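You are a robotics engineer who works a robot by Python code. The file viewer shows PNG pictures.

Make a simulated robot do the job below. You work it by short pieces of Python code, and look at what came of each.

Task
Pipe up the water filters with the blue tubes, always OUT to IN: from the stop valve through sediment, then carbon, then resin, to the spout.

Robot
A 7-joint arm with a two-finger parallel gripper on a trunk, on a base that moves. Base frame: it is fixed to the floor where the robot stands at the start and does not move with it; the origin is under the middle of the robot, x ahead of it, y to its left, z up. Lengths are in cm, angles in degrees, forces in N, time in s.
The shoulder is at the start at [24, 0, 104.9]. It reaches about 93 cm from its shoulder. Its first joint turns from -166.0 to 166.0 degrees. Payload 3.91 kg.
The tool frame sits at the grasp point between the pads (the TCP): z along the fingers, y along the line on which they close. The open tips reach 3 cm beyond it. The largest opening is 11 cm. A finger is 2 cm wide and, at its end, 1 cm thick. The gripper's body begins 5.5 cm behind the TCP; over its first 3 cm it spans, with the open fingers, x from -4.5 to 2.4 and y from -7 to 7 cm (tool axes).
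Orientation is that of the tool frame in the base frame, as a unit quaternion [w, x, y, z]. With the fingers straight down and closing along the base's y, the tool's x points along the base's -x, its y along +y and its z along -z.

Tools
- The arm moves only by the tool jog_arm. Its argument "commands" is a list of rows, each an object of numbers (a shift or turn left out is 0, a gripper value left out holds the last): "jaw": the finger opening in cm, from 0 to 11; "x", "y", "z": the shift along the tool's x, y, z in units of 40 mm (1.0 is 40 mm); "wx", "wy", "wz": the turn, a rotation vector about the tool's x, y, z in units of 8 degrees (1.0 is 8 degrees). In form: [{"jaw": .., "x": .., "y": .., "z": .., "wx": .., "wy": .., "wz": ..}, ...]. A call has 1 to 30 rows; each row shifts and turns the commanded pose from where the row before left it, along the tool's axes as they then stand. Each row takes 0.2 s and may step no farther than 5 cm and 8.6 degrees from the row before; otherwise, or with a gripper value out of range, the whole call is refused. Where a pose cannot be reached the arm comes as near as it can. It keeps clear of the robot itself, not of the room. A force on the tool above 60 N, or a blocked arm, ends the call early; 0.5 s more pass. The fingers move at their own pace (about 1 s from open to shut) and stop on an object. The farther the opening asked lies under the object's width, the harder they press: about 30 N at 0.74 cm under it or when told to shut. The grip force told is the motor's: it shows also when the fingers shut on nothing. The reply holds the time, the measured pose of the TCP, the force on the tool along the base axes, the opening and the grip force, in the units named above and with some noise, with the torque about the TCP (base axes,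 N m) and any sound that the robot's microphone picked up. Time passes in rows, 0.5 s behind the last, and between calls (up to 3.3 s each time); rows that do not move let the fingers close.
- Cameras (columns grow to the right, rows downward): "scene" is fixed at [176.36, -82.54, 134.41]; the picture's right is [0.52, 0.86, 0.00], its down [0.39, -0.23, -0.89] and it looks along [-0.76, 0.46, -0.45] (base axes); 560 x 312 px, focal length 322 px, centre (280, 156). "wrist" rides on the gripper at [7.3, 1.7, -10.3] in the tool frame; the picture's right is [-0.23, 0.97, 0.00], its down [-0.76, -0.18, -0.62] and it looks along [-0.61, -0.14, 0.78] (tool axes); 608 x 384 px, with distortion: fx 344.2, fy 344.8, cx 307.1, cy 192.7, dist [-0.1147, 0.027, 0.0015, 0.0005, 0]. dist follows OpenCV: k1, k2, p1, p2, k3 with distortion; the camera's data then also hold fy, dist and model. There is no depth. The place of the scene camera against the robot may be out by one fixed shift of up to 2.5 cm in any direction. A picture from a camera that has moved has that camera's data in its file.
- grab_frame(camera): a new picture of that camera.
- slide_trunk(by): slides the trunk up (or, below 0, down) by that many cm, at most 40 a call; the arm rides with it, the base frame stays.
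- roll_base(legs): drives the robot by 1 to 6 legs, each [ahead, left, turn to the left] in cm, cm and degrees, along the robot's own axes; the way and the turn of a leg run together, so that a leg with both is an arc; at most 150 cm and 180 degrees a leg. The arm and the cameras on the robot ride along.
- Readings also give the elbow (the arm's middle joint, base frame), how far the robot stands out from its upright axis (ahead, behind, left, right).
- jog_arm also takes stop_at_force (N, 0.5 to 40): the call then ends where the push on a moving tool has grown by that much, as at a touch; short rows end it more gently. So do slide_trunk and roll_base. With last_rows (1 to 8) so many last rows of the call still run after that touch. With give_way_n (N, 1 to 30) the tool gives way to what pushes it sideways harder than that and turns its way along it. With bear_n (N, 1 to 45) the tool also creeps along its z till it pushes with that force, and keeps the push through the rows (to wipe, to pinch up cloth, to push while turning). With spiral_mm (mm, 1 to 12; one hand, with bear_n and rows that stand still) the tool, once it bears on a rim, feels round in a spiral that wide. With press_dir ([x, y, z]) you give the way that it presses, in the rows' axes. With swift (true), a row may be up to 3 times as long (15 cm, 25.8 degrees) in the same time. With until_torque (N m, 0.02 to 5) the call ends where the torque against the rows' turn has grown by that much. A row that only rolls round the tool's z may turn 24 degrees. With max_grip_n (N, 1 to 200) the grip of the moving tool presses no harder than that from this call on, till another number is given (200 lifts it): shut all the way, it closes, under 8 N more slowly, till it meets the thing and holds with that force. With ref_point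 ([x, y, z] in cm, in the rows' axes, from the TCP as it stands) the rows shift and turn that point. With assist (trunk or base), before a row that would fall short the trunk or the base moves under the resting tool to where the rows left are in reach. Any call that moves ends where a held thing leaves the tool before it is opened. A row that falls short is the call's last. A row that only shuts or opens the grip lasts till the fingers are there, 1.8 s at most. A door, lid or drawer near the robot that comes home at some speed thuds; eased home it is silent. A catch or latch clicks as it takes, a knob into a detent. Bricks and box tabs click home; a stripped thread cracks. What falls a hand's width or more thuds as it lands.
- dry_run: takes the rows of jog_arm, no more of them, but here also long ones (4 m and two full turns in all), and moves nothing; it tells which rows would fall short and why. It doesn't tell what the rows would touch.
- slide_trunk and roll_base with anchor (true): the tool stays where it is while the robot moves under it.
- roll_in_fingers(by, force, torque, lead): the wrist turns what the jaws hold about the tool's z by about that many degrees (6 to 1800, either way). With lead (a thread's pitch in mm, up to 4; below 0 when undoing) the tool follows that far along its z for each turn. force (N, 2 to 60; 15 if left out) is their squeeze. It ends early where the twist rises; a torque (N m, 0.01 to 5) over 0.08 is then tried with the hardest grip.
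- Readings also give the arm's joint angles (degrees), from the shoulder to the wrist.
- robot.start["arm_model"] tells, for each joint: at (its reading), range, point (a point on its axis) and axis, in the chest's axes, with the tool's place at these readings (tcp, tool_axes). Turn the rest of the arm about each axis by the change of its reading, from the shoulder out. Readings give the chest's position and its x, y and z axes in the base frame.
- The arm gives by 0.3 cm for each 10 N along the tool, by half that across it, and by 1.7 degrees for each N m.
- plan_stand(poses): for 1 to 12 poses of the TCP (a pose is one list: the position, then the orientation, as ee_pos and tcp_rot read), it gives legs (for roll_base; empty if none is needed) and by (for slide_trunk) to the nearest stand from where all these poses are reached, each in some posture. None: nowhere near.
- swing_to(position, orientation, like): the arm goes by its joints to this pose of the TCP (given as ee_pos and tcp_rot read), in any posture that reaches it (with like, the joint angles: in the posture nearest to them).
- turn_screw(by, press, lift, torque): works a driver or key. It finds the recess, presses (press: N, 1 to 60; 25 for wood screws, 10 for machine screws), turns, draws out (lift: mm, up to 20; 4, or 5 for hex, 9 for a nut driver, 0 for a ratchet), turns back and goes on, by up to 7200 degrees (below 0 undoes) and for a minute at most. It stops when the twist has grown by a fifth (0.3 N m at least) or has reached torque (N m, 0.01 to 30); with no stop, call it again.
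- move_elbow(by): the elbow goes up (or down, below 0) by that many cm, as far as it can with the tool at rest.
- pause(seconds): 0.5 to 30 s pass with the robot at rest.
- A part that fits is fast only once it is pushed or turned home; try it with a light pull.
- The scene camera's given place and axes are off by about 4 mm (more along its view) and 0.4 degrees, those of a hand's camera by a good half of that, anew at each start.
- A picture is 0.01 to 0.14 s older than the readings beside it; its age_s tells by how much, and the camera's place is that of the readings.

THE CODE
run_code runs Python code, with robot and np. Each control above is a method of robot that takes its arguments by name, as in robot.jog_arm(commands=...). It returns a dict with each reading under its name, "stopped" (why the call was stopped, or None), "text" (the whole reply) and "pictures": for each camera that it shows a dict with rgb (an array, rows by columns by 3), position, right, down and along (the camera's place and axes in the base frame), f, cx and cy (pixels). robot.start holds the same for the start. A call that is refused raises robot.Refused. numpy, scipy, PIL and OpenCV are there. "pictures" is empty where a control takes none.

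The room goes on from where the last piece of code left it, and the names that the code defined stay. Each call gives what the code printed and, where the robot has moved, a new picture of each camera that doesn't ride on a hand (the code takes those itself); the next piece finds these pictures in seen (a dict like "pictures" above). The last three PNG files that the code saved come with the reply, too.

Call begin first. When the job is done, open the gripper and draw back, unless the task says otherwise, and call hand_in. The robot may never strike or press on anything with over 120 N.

Request:
begin()

```text
The code runs in /workdir/runs/start0.
clock: 0.0
ee_pos: [25.39, -41.67, 109.2]
tcp_rot: [-0.001, 0.001, 1.0, 0.001]
ft_force: [0.6, 0.5, 0.0]
wrist_torque: [0.02, 0.0, 0.05]
grip_width: 11.03
grip_force: 0.1
joint angles: [33.3, 102.9, 61.0, 107.0, 67.6, 112.7, 31.8]
elbow: [51.52, -21.59, 114.56]
trunk travel left (down, up): [-56.4, 11.9]
robot x, y, heading: [0.02, -0.18, -0.1]
stands out: [58.4, 34.0, 34.0, 48.6]
chest position: [13.93, 0.07, 104.96]
chest axes: [[1.0, 0.0, 0.0], [0.0, 1.0, 0.0], [0.0, 0.0, 1.0]]
at 0 s; pictures: scene
```

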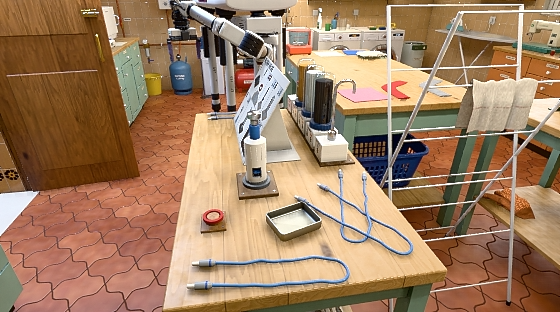

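```python
from PIL import Image
import cv2
print({k:v for k,v in robot.start.items() if k not in('pictures','text')})
def save(p,name,s=2):
    im=Image.fromarray(p['rgb']); im=im.resize((im.width*s,im.height*s),Image.LANCZOS); im.save(name)
r=robot.grab_frame(camera='scene'); p=r['pictures']['scene']; save(p,'scene.png',3)
print({k:v for k,v in p.items() if k!='rgb'})
r=robot.grab_frame(camera='wrist'); p=r['pictures']['wrist']; save(p,'wrist.png',2)
print({k:v for k,v in p.items() if k!='rgb'})
print(r['text'])
```

```text
{'stopped': None, 'clock': 0.0, 'ee_pos': [25.39, -41.67, 109.2], 'tcp_rot': [-0.001, 0.001, 1.0, 0.001], 'ft_force': [0.6, 0.5, 0.0], 'wrist_torque': [0.02, 0.0, 0.05], 'grip_width': 11.03, 'grip_force': 0.1, 'joint angles': [33.3, 102.9, 61.0, 107.0, 67.6, 112.7, 31.8], 'elbow': [51.52, -21.59, 114.56], 'trunk travel left (down, up)': [-56.4, 11.9], 'robot x, y, heading': [0.02, -0.18, -0.1], 'stands out': [58.4, 34.0, 34.0, 48.6], 'chest position': [13.93, 0.07, 104.96], 'chest axes': [[1.0, 0.0, 0.0], [0.0, 1.0, 0.0], [0.0, 0.0, 1.0]], 'arm_model': {'at': [33.26, 102.86, 61.02, 107.03, 67.63, 112.71, 31.82], 'range': [[-164.0, 164.0], [-66.0, 124.0], [-147.0, 147.0], [2.0, 147.0], [-164.0, 164.0], [-115.0, 115.0], [-172.0, 172.0]], 'point': [[10.0, 0.0, 10.0], [10.0, 0.0, 0.0], [18.8, -5.77, 2.4], [37.34, -21.62, 9.68], [30.47, -29.72, 15.37], [11.28, -41.62, 24.83], [11.28, -41.63, 17.83]], 'axis': [[0.0, 0.0, -1.0], [-0.5485, -0.8362, 0.0], [0.8152, -0.5347, 0.2225], [-0.103, -0.5119, -0.8528], [-0.7838, -0.4862, 0.3865], [0.5272, -0.8498, 0.0001], [-0.0004, -0.0004, -1.0]], 'slides': [False, False, False, False, False, False, False], 'tcp': [11.27, -41.63, 4.33], 'tool_axes': [[-1.0, 0.0001, 0.0004], [0.0001, 1.0, -0.0004], [-0.0004, -0.0004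, -1.0]]}}
{'position': array([176.36, -82.54, 134.41]), 'right': array([0.5159, 0.8566, 0.    ]), 'down': array([ 0.3883, -0.2338, -0.8914]), 'along': array([-0.7636,  0.4599, -0.4533]), 'f': 322.4, 'cx': 280.0, 'cy': 156.0, 'age_s': 0.036}
{'position': array([ 17.98, -39.85, 119.44]), 'right': array([2.279e-01, 9.736e-01, 7.000e-04]), 'down': array([ 0.7619, -0.1788,  0.6225]), 'along': array([ 0.6063, -0.1414, -0.7826]), 'f': 344.2, 'cx': 307.1, 'cy': 192.7, 'fy': 344.8, 'dist': array([-0.1147,  0.027 ,  0.0015,  0.0005,  0.    ]), 'model': 'radial', 'age_s': 0.022}
taken
at 0 s; pictures: scene.png, wrist.png
```

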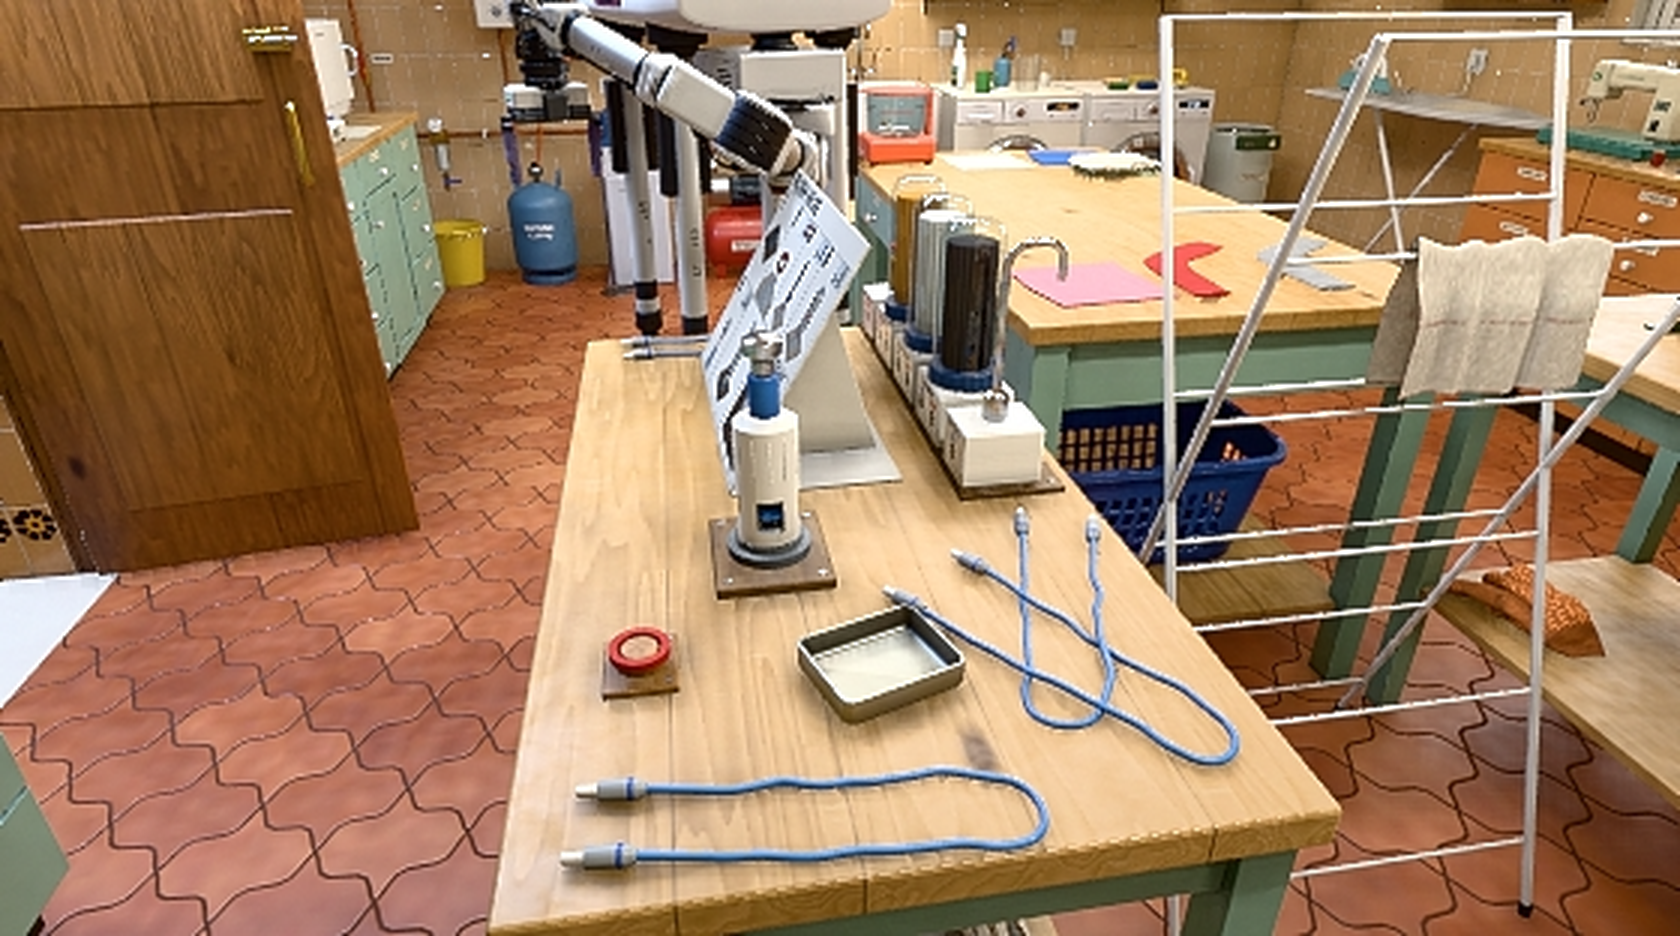

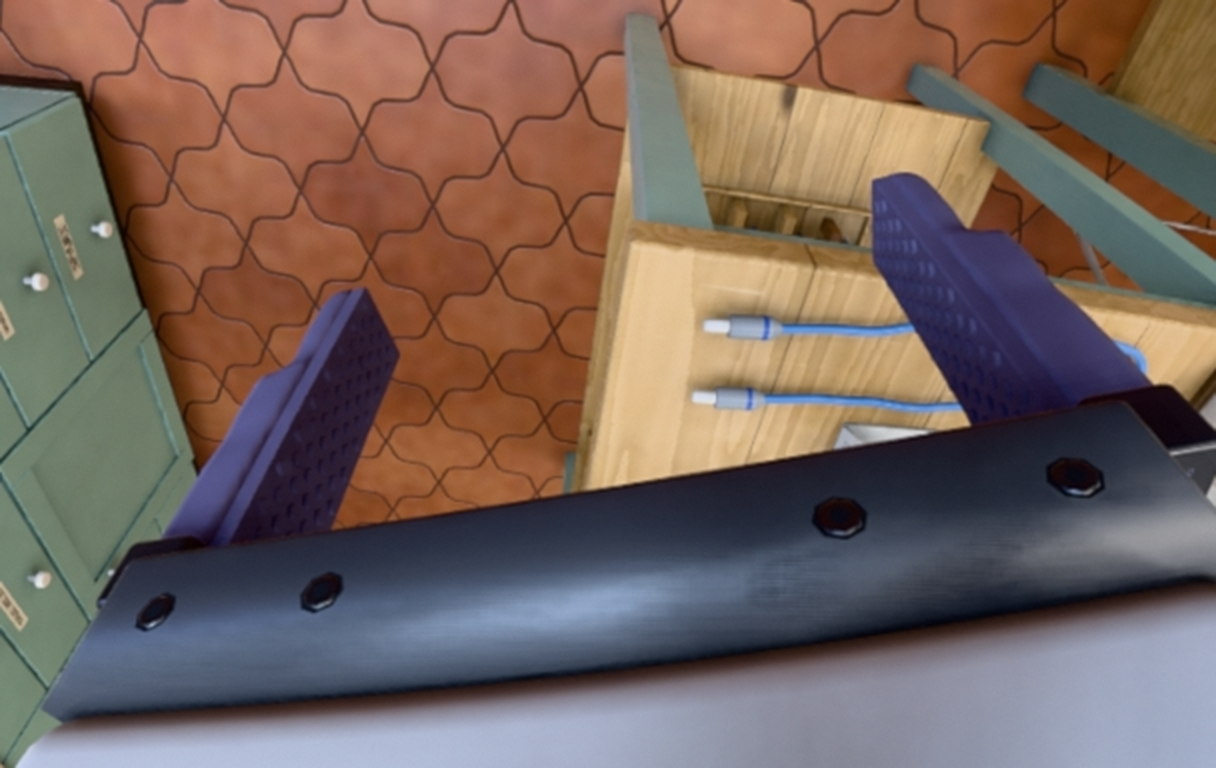

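```python
from scipy.spatial.transform import Rotation as Rot
def ray(p,u,v):
    if 'dist' in p:
        K=np.array([[p['f'],0,p['cx']],[0,p['fy'],p['cy']],[0,0,1]])
        xy=cv2.undistortPointsIter(np.array([[[u,v]]],float),K,np.array(p['dist']),None,None,(3,50,1e-9))[0,0]
    else: xy=np.array([(u-p['cx'])/p['f'],(v-p['cy'])/p['f']])
    d=np.array(p['along'])+xy[0]*np.array(p['right'])+xy[1]*np.array(p['down'])
    return np.array(p['position'],float),d/np.linalg.norm(d)
def onz(p,u,v,z):
    o,d=ray(p,u,v); return o+d*(z-o[2])/d[2]
def tri(obs):
    A=np.zeros((3,3));b=np.zeros(3);rs=[]
    for p,u,v in obs:
        o,d=ray(p,u,v);M=np.eye(3)-np.outer(d,d);A+=M;b+=M@o;rs.append((o,M))
    x=np.linalg.solve(A,b)
    return x,[round(float(np.linalg.norm(M@(x-o))),2) for o,M in rs]
def proj(p,X):
    X=np.atleast_2d(np.array(X,float))-np.array(p['position'])
    c=np.stack([X@np.array(p['right']),X@np.array(p['down']),X@np.array(p['along'])],1)
    if 'dist' in p:
        K=np.array([[p['f'],0,p['cx']],[0,p['fy'],p['cy']],[0,0,1]])
        return cv2.projectPoints(c,np.zeros(3),np.zeros(3),K,np.array(p['dist']))[0][:,0]
    return np.stack([p['cx']+p['f']*c[:,0]/c[:,2],p['cy']+p['f']*c[:,1]/c[:,2]],1)
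np.set_printoptions(precision=2,suppress=True)
W0=p; S0=robot.grab_frame(camera='scene')['pictures']['scene']
print(tri([(S0,590/3,341/3),(W0,632/2,226/2)]))
print(tri([(S0,622/3,343/3),(W0,705/2,326/2)]))
print(tri([(S0,624/3,356/3),(W0,695/2,398/2)]))
for z in (75,):
  for n,(u,v) in dict(c1=(590,341),c2=(490,930),c3=(1340,810),board=(960,490),board2=(1063,483),board3=(865,335),card=(735,492),card2=(900,480),pump=(770,560),ring=(640,680),tin=(880,690),t1=(575,790),t2=(560,858),t3=(885,592),t4=(952,553),t5=(1020,510),t6=(1093,518)).items(): print(n,onz(S0,u/3,v/3,z))
```

```text
(array([ 34.59, -42.49,  84.13]), [0.2, 0.2])
(array([ 41.32, -39.58,  85.31]), [0.16, 0.16])
(array([ 46.69, -41.12,  85.26]), [0.08, 0.08])
c1 [  8.88 -34.98  75.  ]
c2 [124.67 -79.96  75.  ]
c3 [148.56 -19.14  75.  ]
board [ 89.7  -12.18  75.  ]
board2 [95.14  0.61 75.  ]
board3 [31.99  9.83 75.  ]
card [ 75.14 -37.42  75.  ]
card2 [ 83.38 -17.27  75.  ]
pump [ 92.01 -41.06  75.  ]
ring [104.45 -61.34  75.  ]
tin [117.38 -42.66  75.  ]
t1 [114.92 -70.87  75.  ]
t2 [121.07 -73.94  75.  ]
t3 [104.16 -33.37  75.  ]
t4 [101.52 -22.36  75.  ]
t5 [97.78 -8.98 75.  ]
t6 [103.96  -2.61  75.  ]
at 0 s; pictures: none, as the robot has not moved
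```

```python
for z in (84.3,):
  for n,(u,v) in dict(c1=(590,341),c2=(490,930),c3=(1340,810),board=(960,498),board2=(1063,488),board3=(865,335),card=(735,492),card2=(900,480),pump=(770,560),ring=(640,680),tin=(880,690),t1=(575,790),t2=(560,858),t3=(885,592),t4=(952,553),t5=(1020,510),t6=(1093,518)).items(): print(n,onz(S0,u/3,v/3,z))
for n,(u,v) in dict(door=(415,528),door2=(0,580),cab=(440,290),cab2=(388,378),gas=(545,280),bucket=(460,285),rack=(1525,912),left=(60,900)).items(): print(n,onz(S0,u/3,v/3,0))
im=Image.fromarray(S0['rgb']).crop((190,40,390,190)).resize((1600,1200),Image.BICUBIC); im.save('crop.png')
```

```text
c1 [ 35.09 -42.42  84.3 ]
c2 [132.76 -80.36  84.3 ]
c3 [152.91 -29.07  84.3 ]
board [104.72 -24.31  84.3 ]
board2 [108.73 -13.22  84.3 ]
board3 [54.59 -4.63 84.3 ]
card [ 90.99 -44.48  84.3 ]
card2 [ 97.93 -27.49  84.3 ]
pump [105.21 -47.56  84.3 ]
ring [115.71 -64.66  84.3 ]
tin [126.61 -48.9   84.3 ]
t1 [124.54 -72.69  84.3 ]
t2 [129.72 -75.29  84.3 ]
t3 [115.46 -41.06  84.3 ]
t4 [113.23 -31.78  84.3 ]
t5 [110.08 -20.5   84.3 ]
t6 [115.29 -15.12  84.3 ]
door [-78.98 -64.31   0.  ]
door2 [-105.42 -157.68    0.  ]
cab [-310.82  -13.46    0.  ]
cab2 [-201.38  -53.02    0.  ]
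gas [-301.9    34.61    0.  ]
bucket [-314.62   -3.4     0.  ]
rack [142.08  66.95   0.  ]
left [  17.52 -135.48    0.  ]
at 0 s; pictures: crop.png
```

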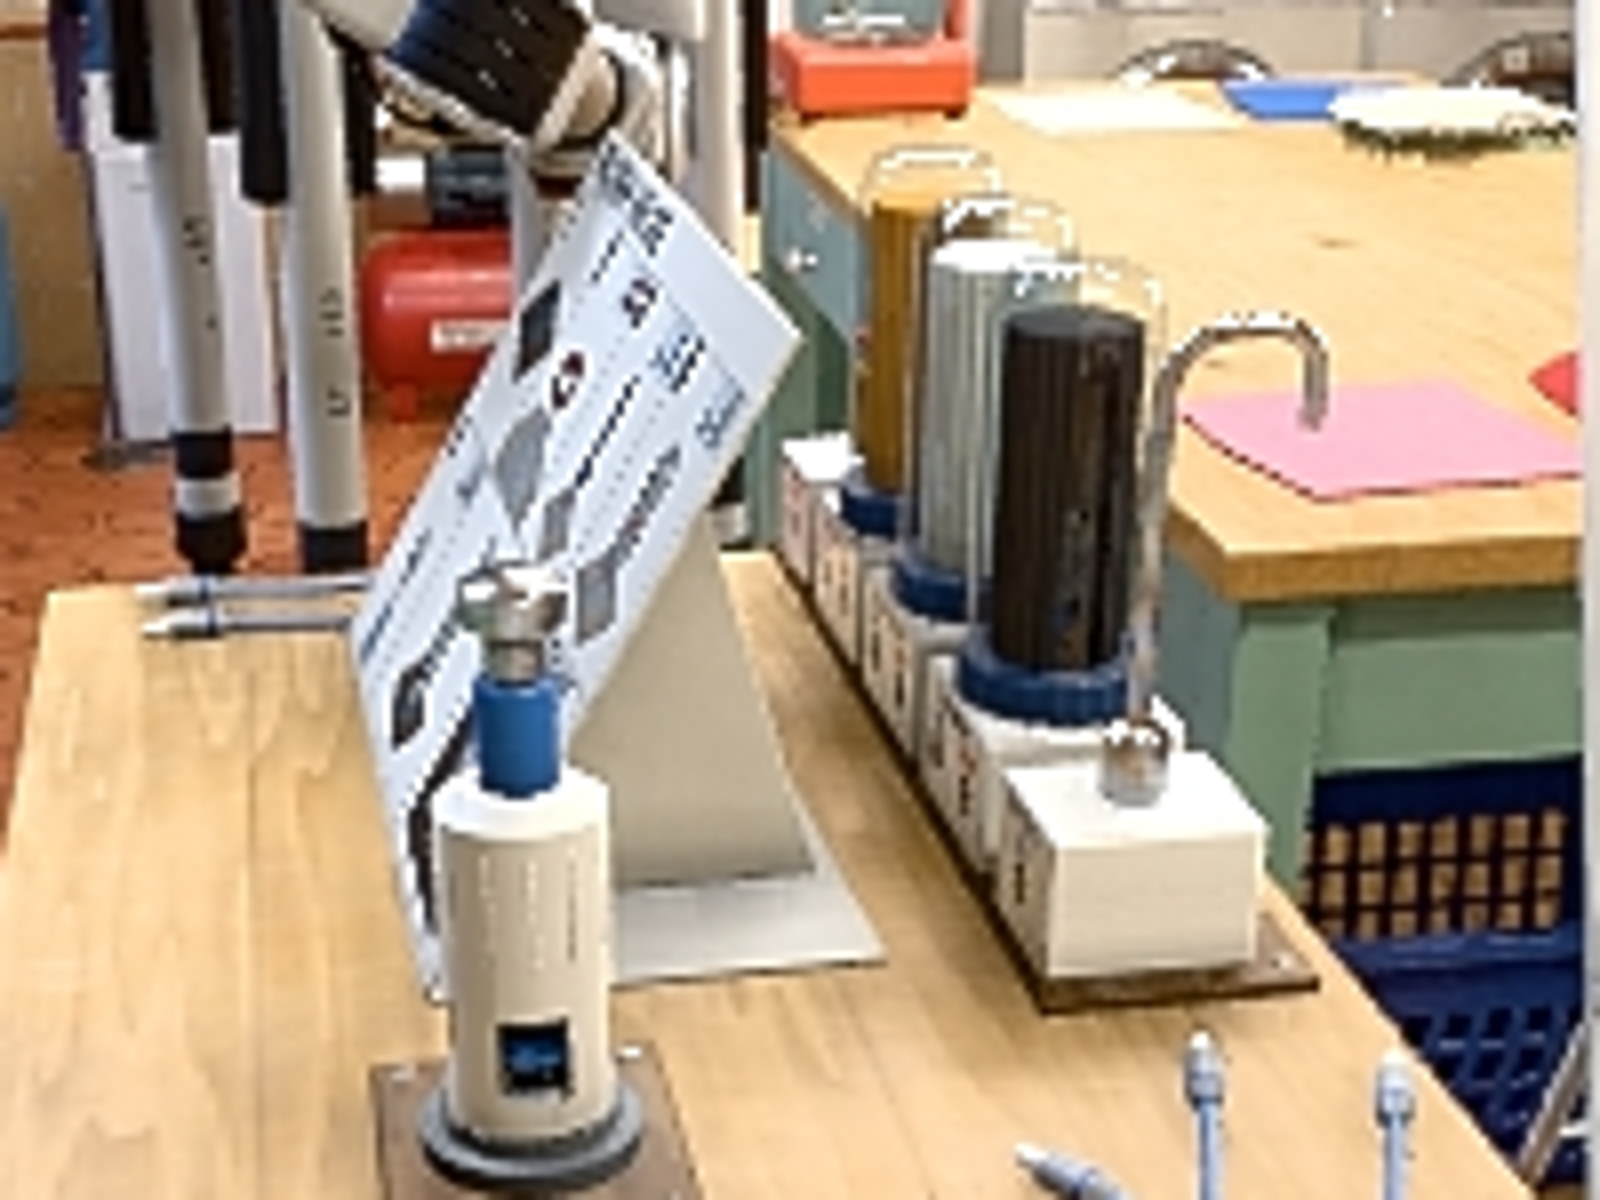

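```python
def Rq(q): return Rot.from_quat([q[1],q[2],q[3],q[0]]).as_matrix()
def qR(R):
    q=Rot.from_matrix(R).as_quat(); return [float(q[3]),float(q[0]),float(q[1]),float(q[2])]
LAST={}
def upd(r):
    if 'ee_pos' in r: LAST.clear(); LAST.update({k:v for k,v in r.items() if k!='pictures'})
    return r
upd(robot.start)
def pose(): return np.array(LAST['ee_pos'],float),Rq(LAST['tcp_rot'])
def st(r=None):
    r=r or LAST
    print('t',r.get('clock'),'pos',r['ee_pos'],'F',r['ft_force'],'T',r['wrist_torque'],'w',r['grip_width'],'gf',r['grip_force'],'\n   q',r['joint angles'],'elbow',r['elbow'],'stop:',r['stopped'])
def rows_to(P,R,P0=None,R0=None,step=3.0,ang=6.0,jaw=None):
    if P0 is None: P0,R0=pose()
    P=np.array(P,float)
    rv=Rot.from_matrix(R0.T@R).as_rotvec()
    n=int(max(1,np.ceil(np.linalg.norm(P-P0)/step),np.ceil(np.degrees(np.linalg.norm(rv))/ang)))
    rows=[];Rc=R0
    for i in range(n):
        d=Rc.T@(P-P0)/n/4; w=np.degrees(rv)/n/8
        row=dict(x=float(d[0]),y=float(d[1]),z=float(d[2]),wx=float(w[0]),wy=float(w[1]),wz=float(w[2]))
        if jaw is not None: row['jaw']=jaw
        rows.append(row); Rc=Rc@Rot.from_rotvec(rv/n).as_matrix()
    return rows
def dry(P,R,P0=None,R0=None):
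    rows=rows_to(P,R,P0,R0,step=5,ang=8)
    if len(rows)>30: rows=rows_to(P,R,P0,R0,step=12,ang=15)
    r=robot.dry_run(commands=rows); print(r['text']); return r
def go(P,R,step=3.0,ang=6.0,jaw=None,quiet=False,**kw):
    rows=rows_to(P,R,step=step,ang=ang,jaw=jaw)
    for i in range(0,len(rows),30):
        r=upd(robot.jog_arm(commands=rows[i:i+30],**kw))
        if r['stopped']: break
    p,Rr=pose()
    e=np.linalg.norm(p-np.array(P)); ea=np.degrees(np.linalg.norm(Rot.from_matrix(Rr.T@R).as_rotvec()))
    if not quiet or r['stopped'] or e>0.5: st(); print('   err %.2f cm %.2f deg'%(e,ea))
    if r['stopped'] or e>1: print(r['text'])
    return r
PICS={}
def snap(name,s=2,cam='wrist'):
    p=robot.grab_frame(camera=cam)['pictures'][cam]; PICS[name]=p; save(p,name+'.png',s); return p
def Rzx(z,x):
    z=np.array(z,float);z/=np.linalg.norm(z);x=np.array(x,float);x=x-z*(x@z);x/=np.linalg.norm(x)
    return np.stack([x,np.cross(z,x),z],1)
a=np.radians(-21.2); U=np.array([np.cos(a),np.sin(a),0]);V=np.array([-np.sin(a),np.cos(a),0]);Z=np.array([0,0,1.]);O=np.array([35,-42.4,0])
def T(u,v,z): return O+u*U+v*V+z*Z
def iT(P): P=np.array(P)-O; return np.stack([P@U,P@V,P@Z],-1)
r=upd(robot.slide_trunk(by=11)); print(r['text'])
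dry(T(15,15,128),Rzx(-Z,-U))
```

```text
clock: 1.9
ee_pos: [25.26, -41.56, 120.12]
tcp_rot: [-0.001, 0.001, 1.0, 0.001]
ft_force: [0.1, 0.1, 1.2]
wrist_torque: [-0.03, 0.02, 0.0]
grip_width: 11.03
grip_force: 0.1
joint angles: [33.3, 102.6, 61.0, 107.2, 67.8, 112.7, 31.7]
elbow: [51.5, -21.74, 125.49]
trunk travel left (down, up): [-67.4, 0.9]
robot x, y, heading: [0.02, -0.18, -0.1]
stands out: [58.4, 34.0, 34.0, 48.6]
chest position: [14.0, 0.02, 116.04]
chest axes: [[1.0, 0.0, -0.0002], [0.0, 1.0, 0.0001], [0.0002, -0.0001, 1.0]]
every row is in reach
at 2 s; pictures: scene
```

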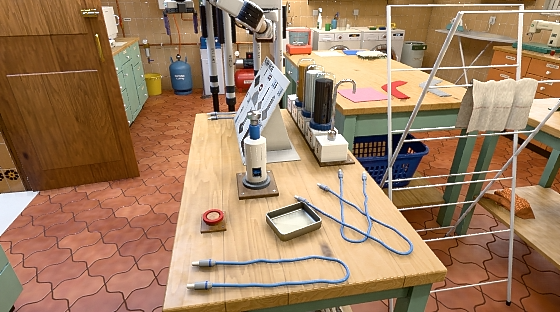

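```python
go(T(15,15,128),Rzx(-Z,-U)); snap('a1')
dry(T(18,40,130),Rzx(-Z,-U))
```

```text
t 4.7 pos [54.42, -33.8, 128.04] F [0.3, -0.9, -0.8] T [-0.01, -0.03, 0.01] w 11.03 gf 0.0 
   q [-2.8, 114.2, 63.1, 90.0, 63.2, 114.2, 102.0] elbow [56.56, -1.92, 132.45] stop: None
   err 0.06 cm 0.22 deg
every row is in reach
at 5 s; pictures: scene, a1.png
```

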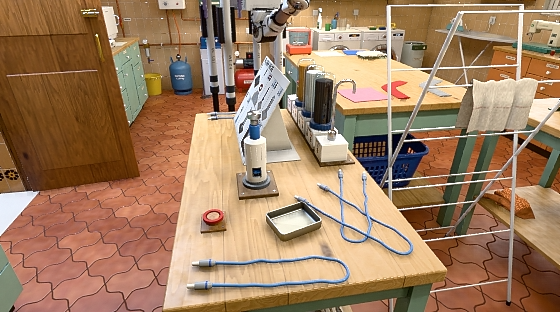

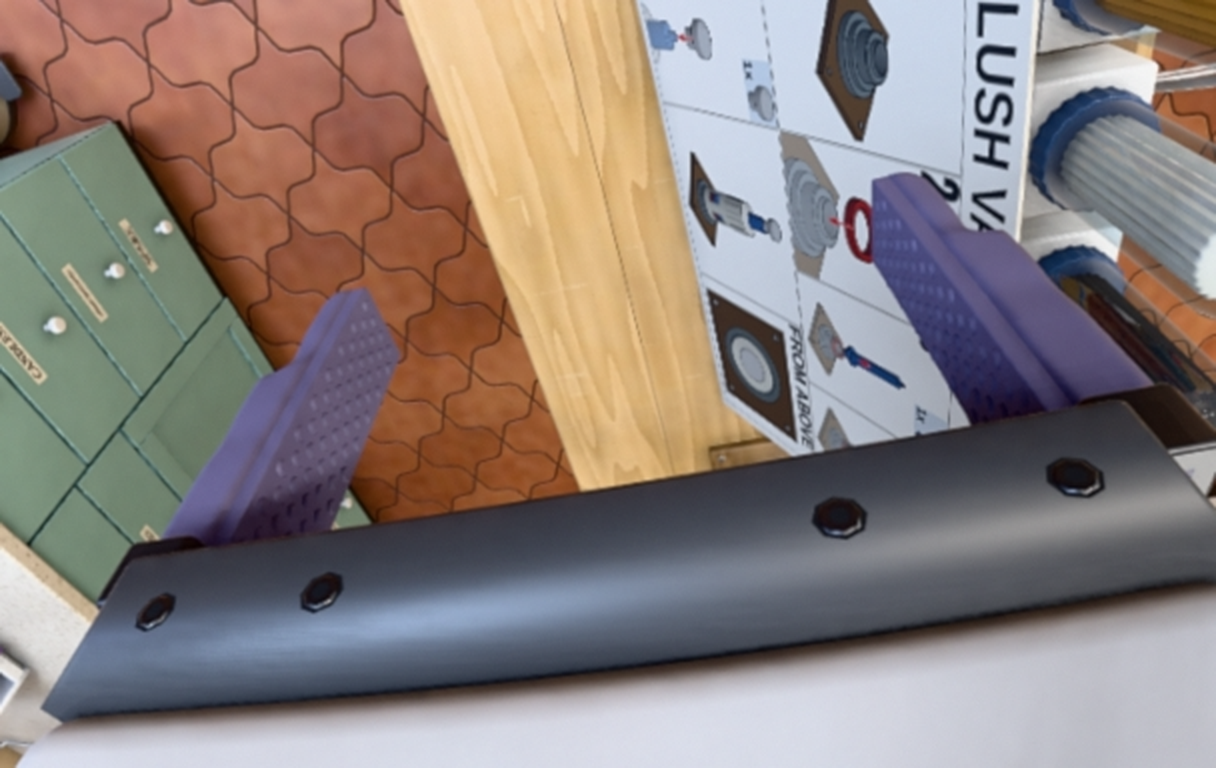

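```python
go(T(12,42,130),Rzx(-Z,-U)); snap('a2')
dry(T(8,62,128),Rzx(-Z,-U))
```

```text
t 7.2 pos [61.26, -7.58, 129.9] F [0.1, 1.0, -0.2] T [0.0, 0.01, 0.01] w 11.03 gf 0.0 
   q [-47.0, 115.6, 54.9, 100.3, 54.9, 115.3, 131.7] elbow [47.68, 21.13, 132.9] stop: None
   err 0.15 cm 0.51 deg
every row is in reach
at 7 s; pictures: scene, a2.png
```

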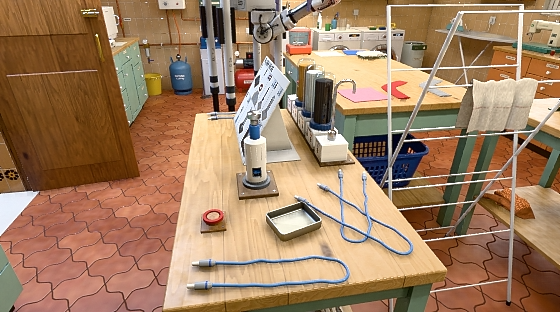

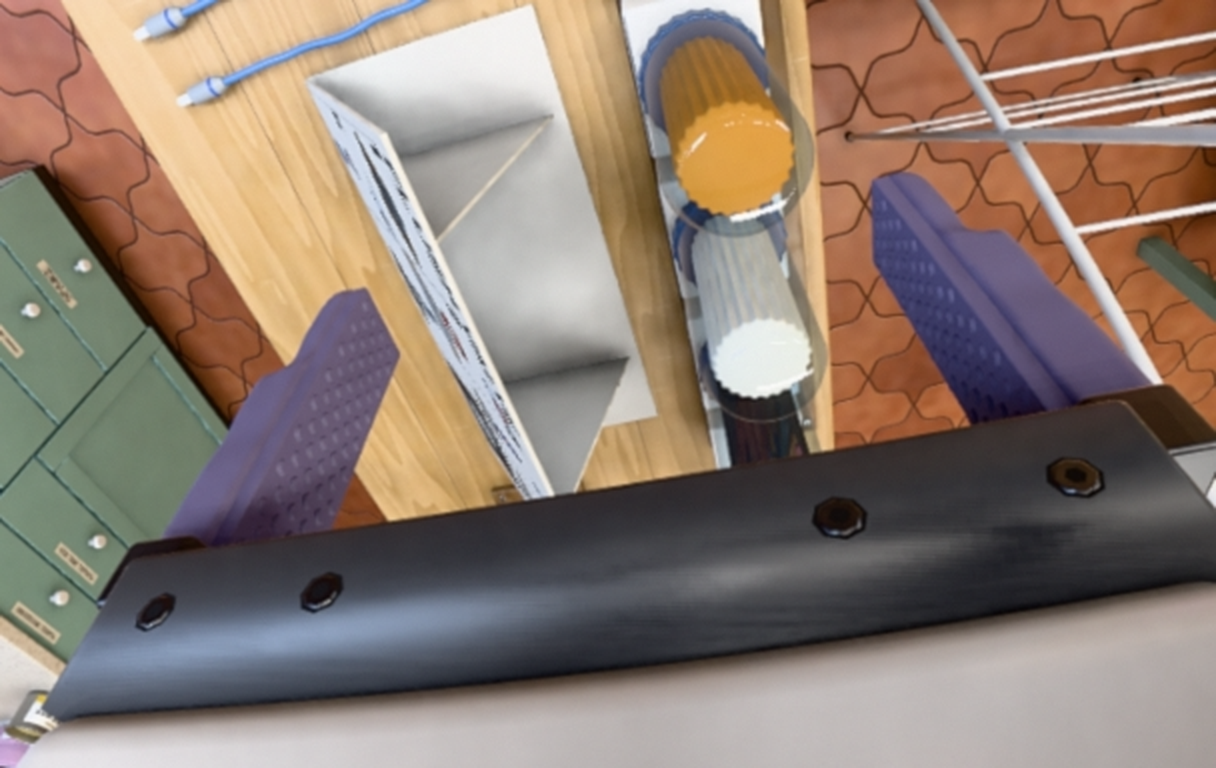

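```python
a1,a2=PICS['a1'],PICS['a2']
def tt(n,obs):
    x,e=tri(obs); print(n,'base',x,'table',iT(x),e); return x
tt('card top near',[(a2,385/2,133/2),(S0,800/3,175/3)])
tt('card bot near',[(a2,308/2,78/2),(S0,700/3,352/3)])
tt('card base far back',[(a2,655/2,415/2),(S0,901/3,480/3)])
tt('white top',[(a2,762/2,358/2),(S0,943/3,216/3)])
tt('orange top',[(a2,735/2,160/2),(S0,917/3,194/3)])
for n,(u,v) in dict(cb=(532,5),edge1=(805,0),edge2=(833,445),fe1=(65,0),fe2=(385,520)).items(): print(n,iT(onz(a2,u/2,v/2,84.3)))
print('rack foot',onz(a2,850/2,137/2,0),iT(onz(a2,850/2,137/2,0)))
for z in (84,100,120,140): print(z,iT(onz(S0,1168/3,20/3,z)),iT(onz(S0,1170/3,500/3,z)))
for nm,pt in dict(a=(1172,935),b=(1525,912),c=(1345,705)).items(): print(nm,onz(S0,pt[0]/3,pt[1]/3,0),iT(onz(S0,pt[0]/3,pt[1]/3,0)))
```

```text
card top near base [ 57.38 -17.29 110.27] table [ 11.79  31.5  110.27] [0.04, 0.04]
card bot near base [ 52.23 -31.09  85.57] table [11.97 16.78 85.57] [0.41, 0.41]
card base far back base [ 97.9  -27.58  84.3 ] table [53.29 36.57 84.3 ] [0.2, 0.2]
white top base [ 79.66  -9.71 108.  ] table [ 29.82  46.63 108.  ] [0.21, 0.21]
orange top base [ 68.11  -5.37 108.3 ] table [ 17.48  46.5  108.3 ] [0.09, 0.09]
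cb [11.71 35.49 84.3 ]
edge1 [15.88 55.28 84.3 ]
edge2 [62.3  55.12 84.3 ]
fe1 [ 1.27  0.55 84.3 ]
fe2 [62.77 -0.18 84.3 ]
rack foot [120.83   9.82   0.  ] [61.14 79.72  0.  ]
84 [-1134.86   665.7     84.  ] [62.25 64.46 84.  ]
100 [-728.22  458.76  100.  ] [ 88.93  48.35 100.  ]
120 [-219.92  200.08  120.  ] [122.28  28.21 120.  ]
140 [288.38 -58.61 140.  ] [155.63   8.07 140.  ]
a [115.67  14.96   0.  ] [54.47 82.65  0.  ]
b [142.08  66.95   0.  ] [ 60.29 140.67   0.  ]
c [96.5  87.51  0.  ] [ 10.36 143.36   0.  ]
at 7 s; pictures: none, as the robot has not moved
```

```python
R1=Rzx(-Z,-V)
dry(T(12,33,122),R1)
R2=Rzx(-Z,V)
dry(T(20,58,122),R2)
```

```text
every row is in reach
would fall short: row 5, 6, 7, 8, 9, 10, 11, 12 (row 5: joint 6, 7 at its end (1 is at the shoulder); short by 1.3 cm and 6.0 degrees; another posture of the arm reaches the last pose; with assist the robot looks for a place from which the rows are in reach)
at 7 s; pictures: scene
```

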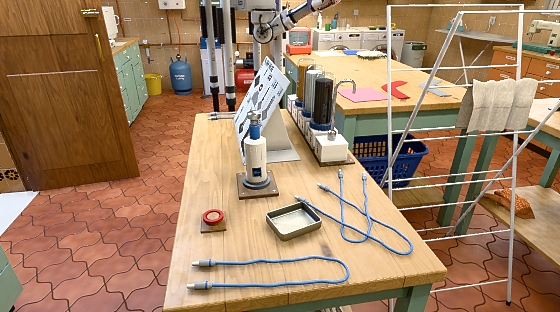

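```python
go(T(12,33,122),R1); snap('a3')
```

```text
t 10.8 pos [58.43, -16.1, 122.02] F [-0.1, -0.7, 0.1] T [-0.05, 0.03, 0.0] w 11.03 gf 0.1 
   q [-40.4, 116.9, 64.1, 111.5, 55.2, 101.6, 29.9] elbow [50.13, 17.81, 133.47] stop: None
   err 0.33 cm 0.48 deg
at 11 s; pictures: scene, a3.png
```

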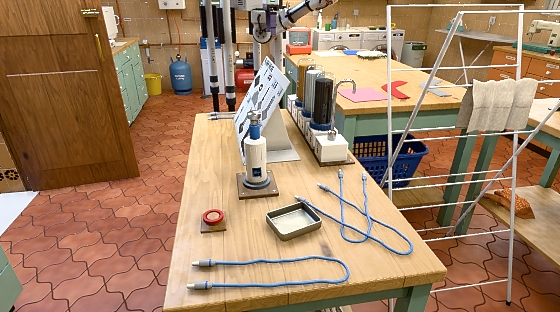

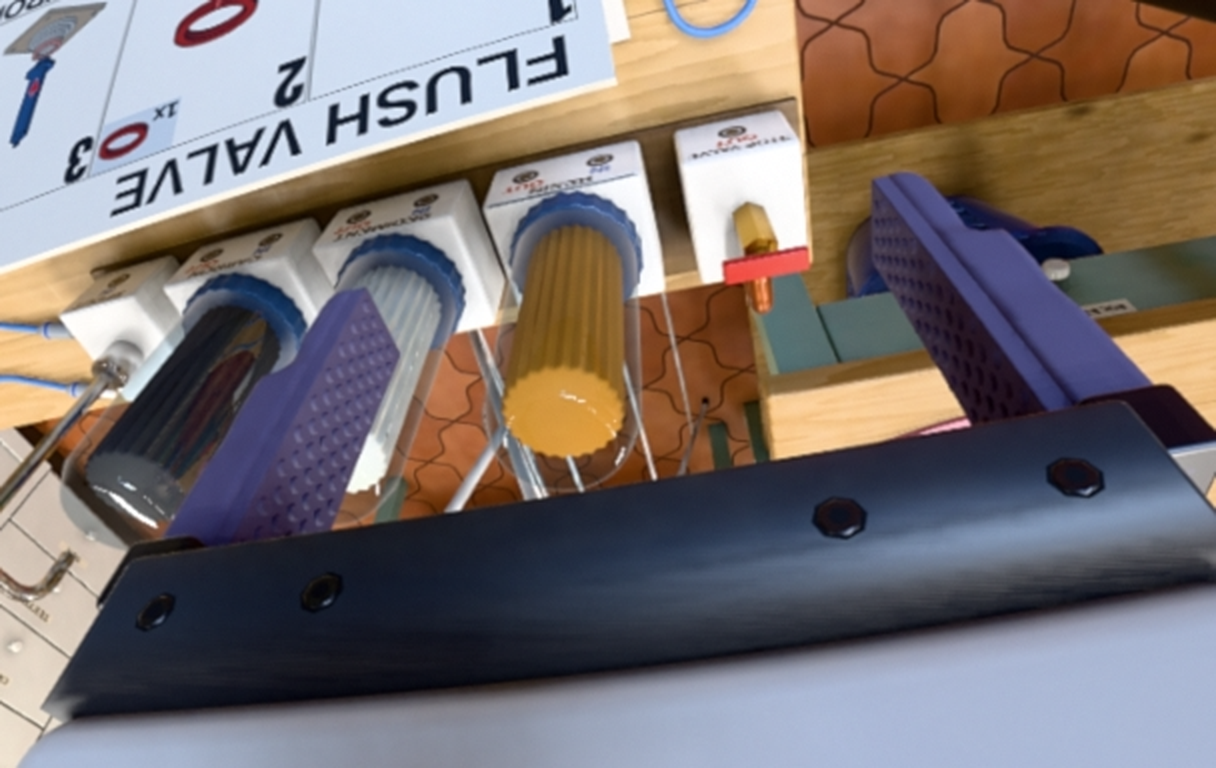

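```python
a3=PICS['a3']
def crop(p,box,name,s=6,rot=False):
    im=Image.fromarray(p['rgb']).crop(box); im=im.resize((im.width*s,im.height*s),Image.BICUBIC)
    if rot: im=im.rotate(180)
    im.save(name+'.png')
crop(a3,(20,30,420,190),'c1',4,True)
def onv(p,u,v,vv):
    o,d=ray(p,u,v); return o+d*(vv-(o-O)@V)/(d@V)
for n,(u,v) in dict(stop=(732,132),resin_in=(599,161),resin_out=(526,176),sed_in=(425,201),sed_out=(358,216),car_in=(271,239),car_out=(211,255),spout=(118,280)).items(): print(n,iT(onv(a3,u/2,v/2,42.8)))
```

```text
stop [ 6.27 42.8  85.51]
resin_in [15.63 42.8  85.64]
resin_out [21.   42.8  85.35]
sed_in [28.7  42.8  85.59]
sed_out [34.23 42.8  85.28]
car_in [41.69 42.8  85.44]
car_out [47.22 42.8  85.48]
spout [56.59 42.8  85.43]
at 11 s; pictures: c1.png
```

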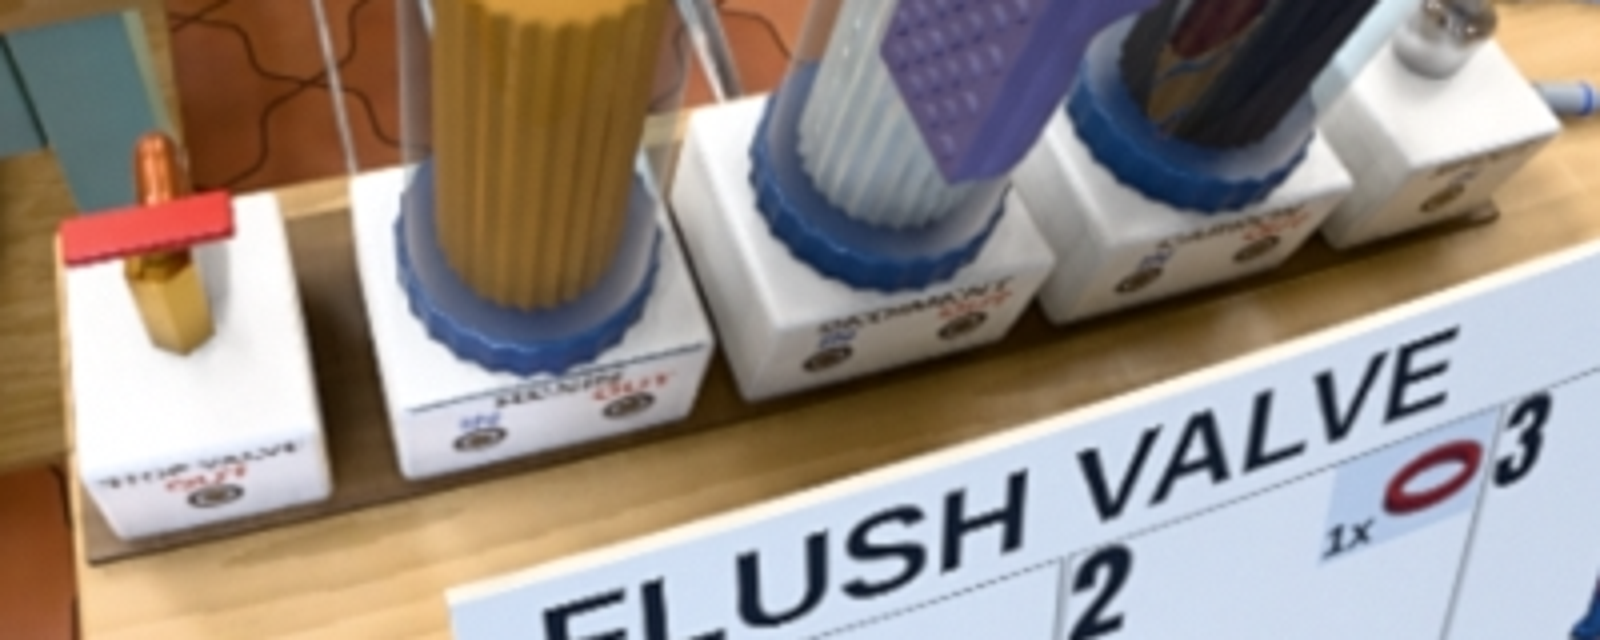

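```python
def Rtilt(fwd,deg):
    t=np.radians(deg); fwd=np.array(fwd,float); fwd/=np.linalg.norm(fwd)
    return Rzx(np.sin(t)*fwd-np.cos(t)*Z,-np.cos(t)*fwd-np.sin(t)*Z)
f=np.cos(np.radians(25))*U+np.sin(np.radians(25))*V
r=dry(T(0,28,120),Rtilt(f,20))
r=dry(T(-1,27,107),Rtilt(f,22))
```

```text
every row is in reach
would fall short: row 8, 9 (row 8: joint 4 at its end (1 is at the shoulder); short by 1.3 cm and 4.0 degrees; the last pose is in reach with the trunk moved by -10.0 cm; with assist the robot looks for a place from which the rows are in reach)
at 11 s; pictures: scene
```

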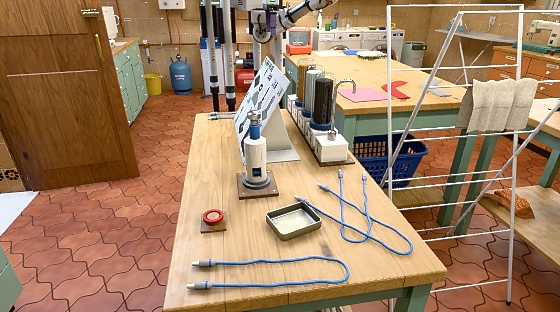

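```python
go(T(0,28,120),Rtilt(f,20)); snap('a4')
r=upd(robot.slide_trunk(by=-11)); st(); snap('a5')
```

```text
t 13.7 pos [44.91, -16.22, 120.15] F [0.1, 0.1, 1.1] T [0.01, 0.0, -0.01] w 11.03 gf 0.0 
   q [-34.1, 113.1, 46.2, 138.4, 59.7, 107.0, 63.3] elbow [52.12, 15.73, 132.51] stop: None
   err 0.27 cm 0.52 deg
t 15.6 pos [44.92, -16.13, 109.35] F [0.1, -0.7, -0.6] T [-0.02, -0.03, -0.04] w 11.03 gf 0.0 
   q [-34.1, 113.1, 46.4, 138.3, 59.7, 107.0, 63.3] elbow [52.02, 15.99, 121.35] stop: None
at 16 s; pictures: scene, a4.png, a5.png
```

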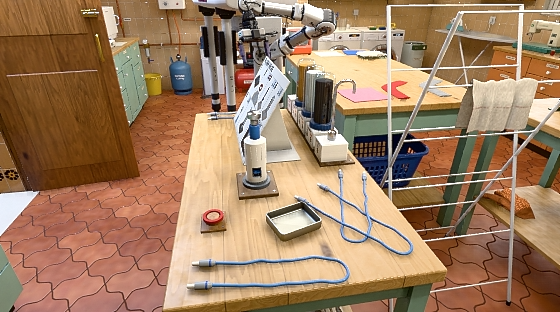

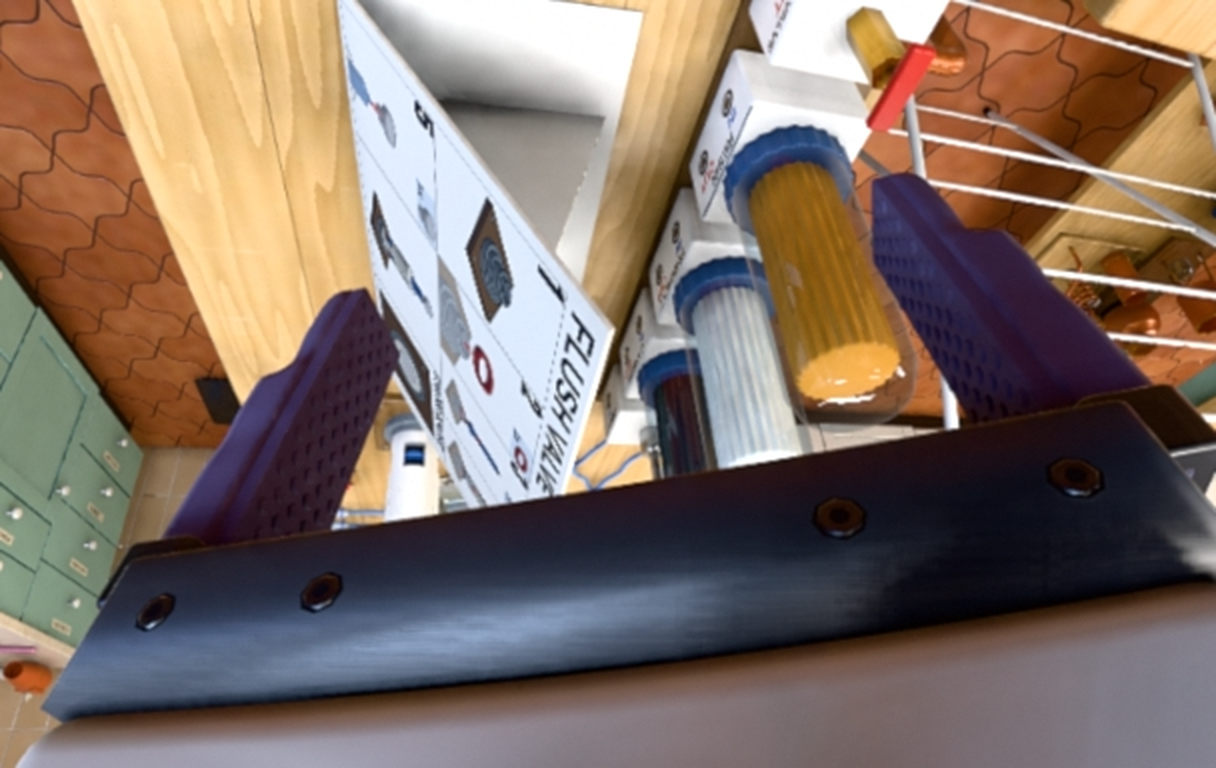

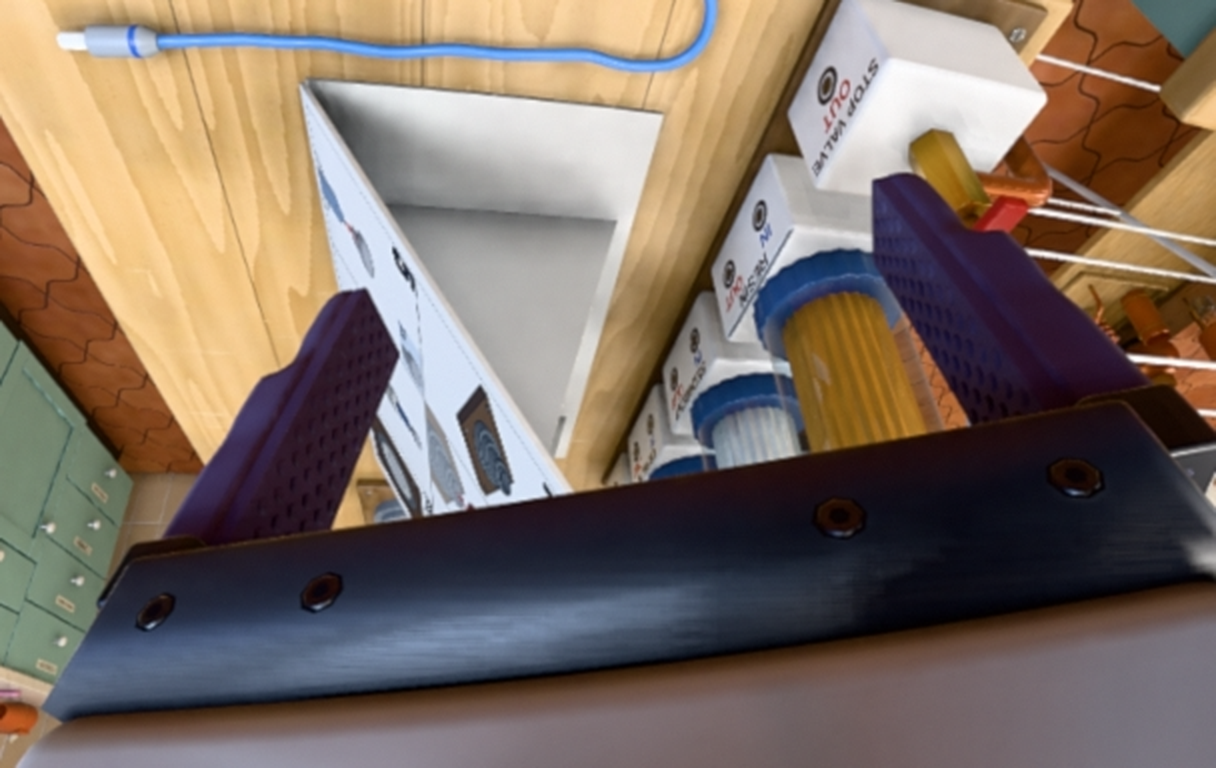

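```python
a4,a5=PICS['a4'],PICS['a5']
def H(p,u,v): return (p,u/2-0.25,v/2-0.25)
tt('stop',[H(a3,732,132),H(a5,828,85)])
tt('resin in',[H(a3,599,161),H(a5,760,215),H(a4,728,103)])
tt('resin out',[H(a3,526,176),H(a5,729,274),H(a4,704,163)])
tt('sed in',[H(a3,425,201),H(a5,694,341),H(a4,676,233)])
tt('sed out',[H(a3,358,216),H(a5,674,378),H(a4,659,275)])
tt('base near back',[H(a2,532,5),H(a5,662,113),H(a4,642,12),H(a3,630,39)])
tt('base far back',[H(a2,655,415),H(a5,565,457),(S0,901/3,480/3)])
tt('card bot near',[H(a2,308,80),H(a5,301,85)])
tt('card top near',[H(a2,385,133),H(a4,615,330),H(a3,617,82)])
tt('gusset1 tip',[H(a2,551,118),H(a5,617,221),H(a4,605,117)])
print('gus2',iT(onz(a2,627/2,358/2,84.5)))
print('plug tip',iT(onz(a5,58/2,41/2,85)),iT(onz(a5,87/2,41/2,85)),iT(onz(a5,132/2,41/2,85)),iT(onz(a5,158/2,42/2,85)))
crop(a5,(10,0,110,45),'c1',14)
crop(a5,(340,0,540,150),'c2',7)
```

```text
stop base [56.25 -5.49 87.41] table [ 6.47 42.09 87.41] [0.02, 0.02]
resin in base [64.67 -8.71 87.23] table [15.48 42.14 87.23] [0.04, 0.04, 0.08]
resin out base [ 69.34 -10.69  87.47] table [20.55 41.98 87.47] [0.01, 0.02, 0.03]
sed in base [ 76.33 -13.33  87.36] table [28.02 42.05 87.36] [0.06, 0.04, 0.07]
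sed out base [ 81.22 -15.24  87.24] table [33.27 42.04 87.24] [0.01, 0.02, 0.03]
base near back base [ 58.82 -13.59  84.02] table [11.79 35.47 84.02] [0.1, 0.02, 0.11, 0.2]
base far back base [ 97.86 -27.58  84.29] table [53.25 36.54 84.29] [0.23, 0.02, 0.23]
card bot near base [ 52.43 -31.45  84.55] table [12.29 16.51 84.55] [0.12, 0.12]
card top near base [ 57.39 -17.34 110.36] table [ 11.82  31.46 110.36] [0.08, 0.04, 0.07]
gusset1 tip base [ 66.21 -17.41  84.28] table [20.07 34.58 84.28] [0.16, 0.12, 0.06]
gus2 [44.96 35.15 84.5 ]
plug tip [10.78  5.38 85.  ] [10.65  6.75 85.  ] [10.44  8.87 85.  ] [10.38 10.09 85.  ]
at 16 s; pictures: c1.png, c2.png
```

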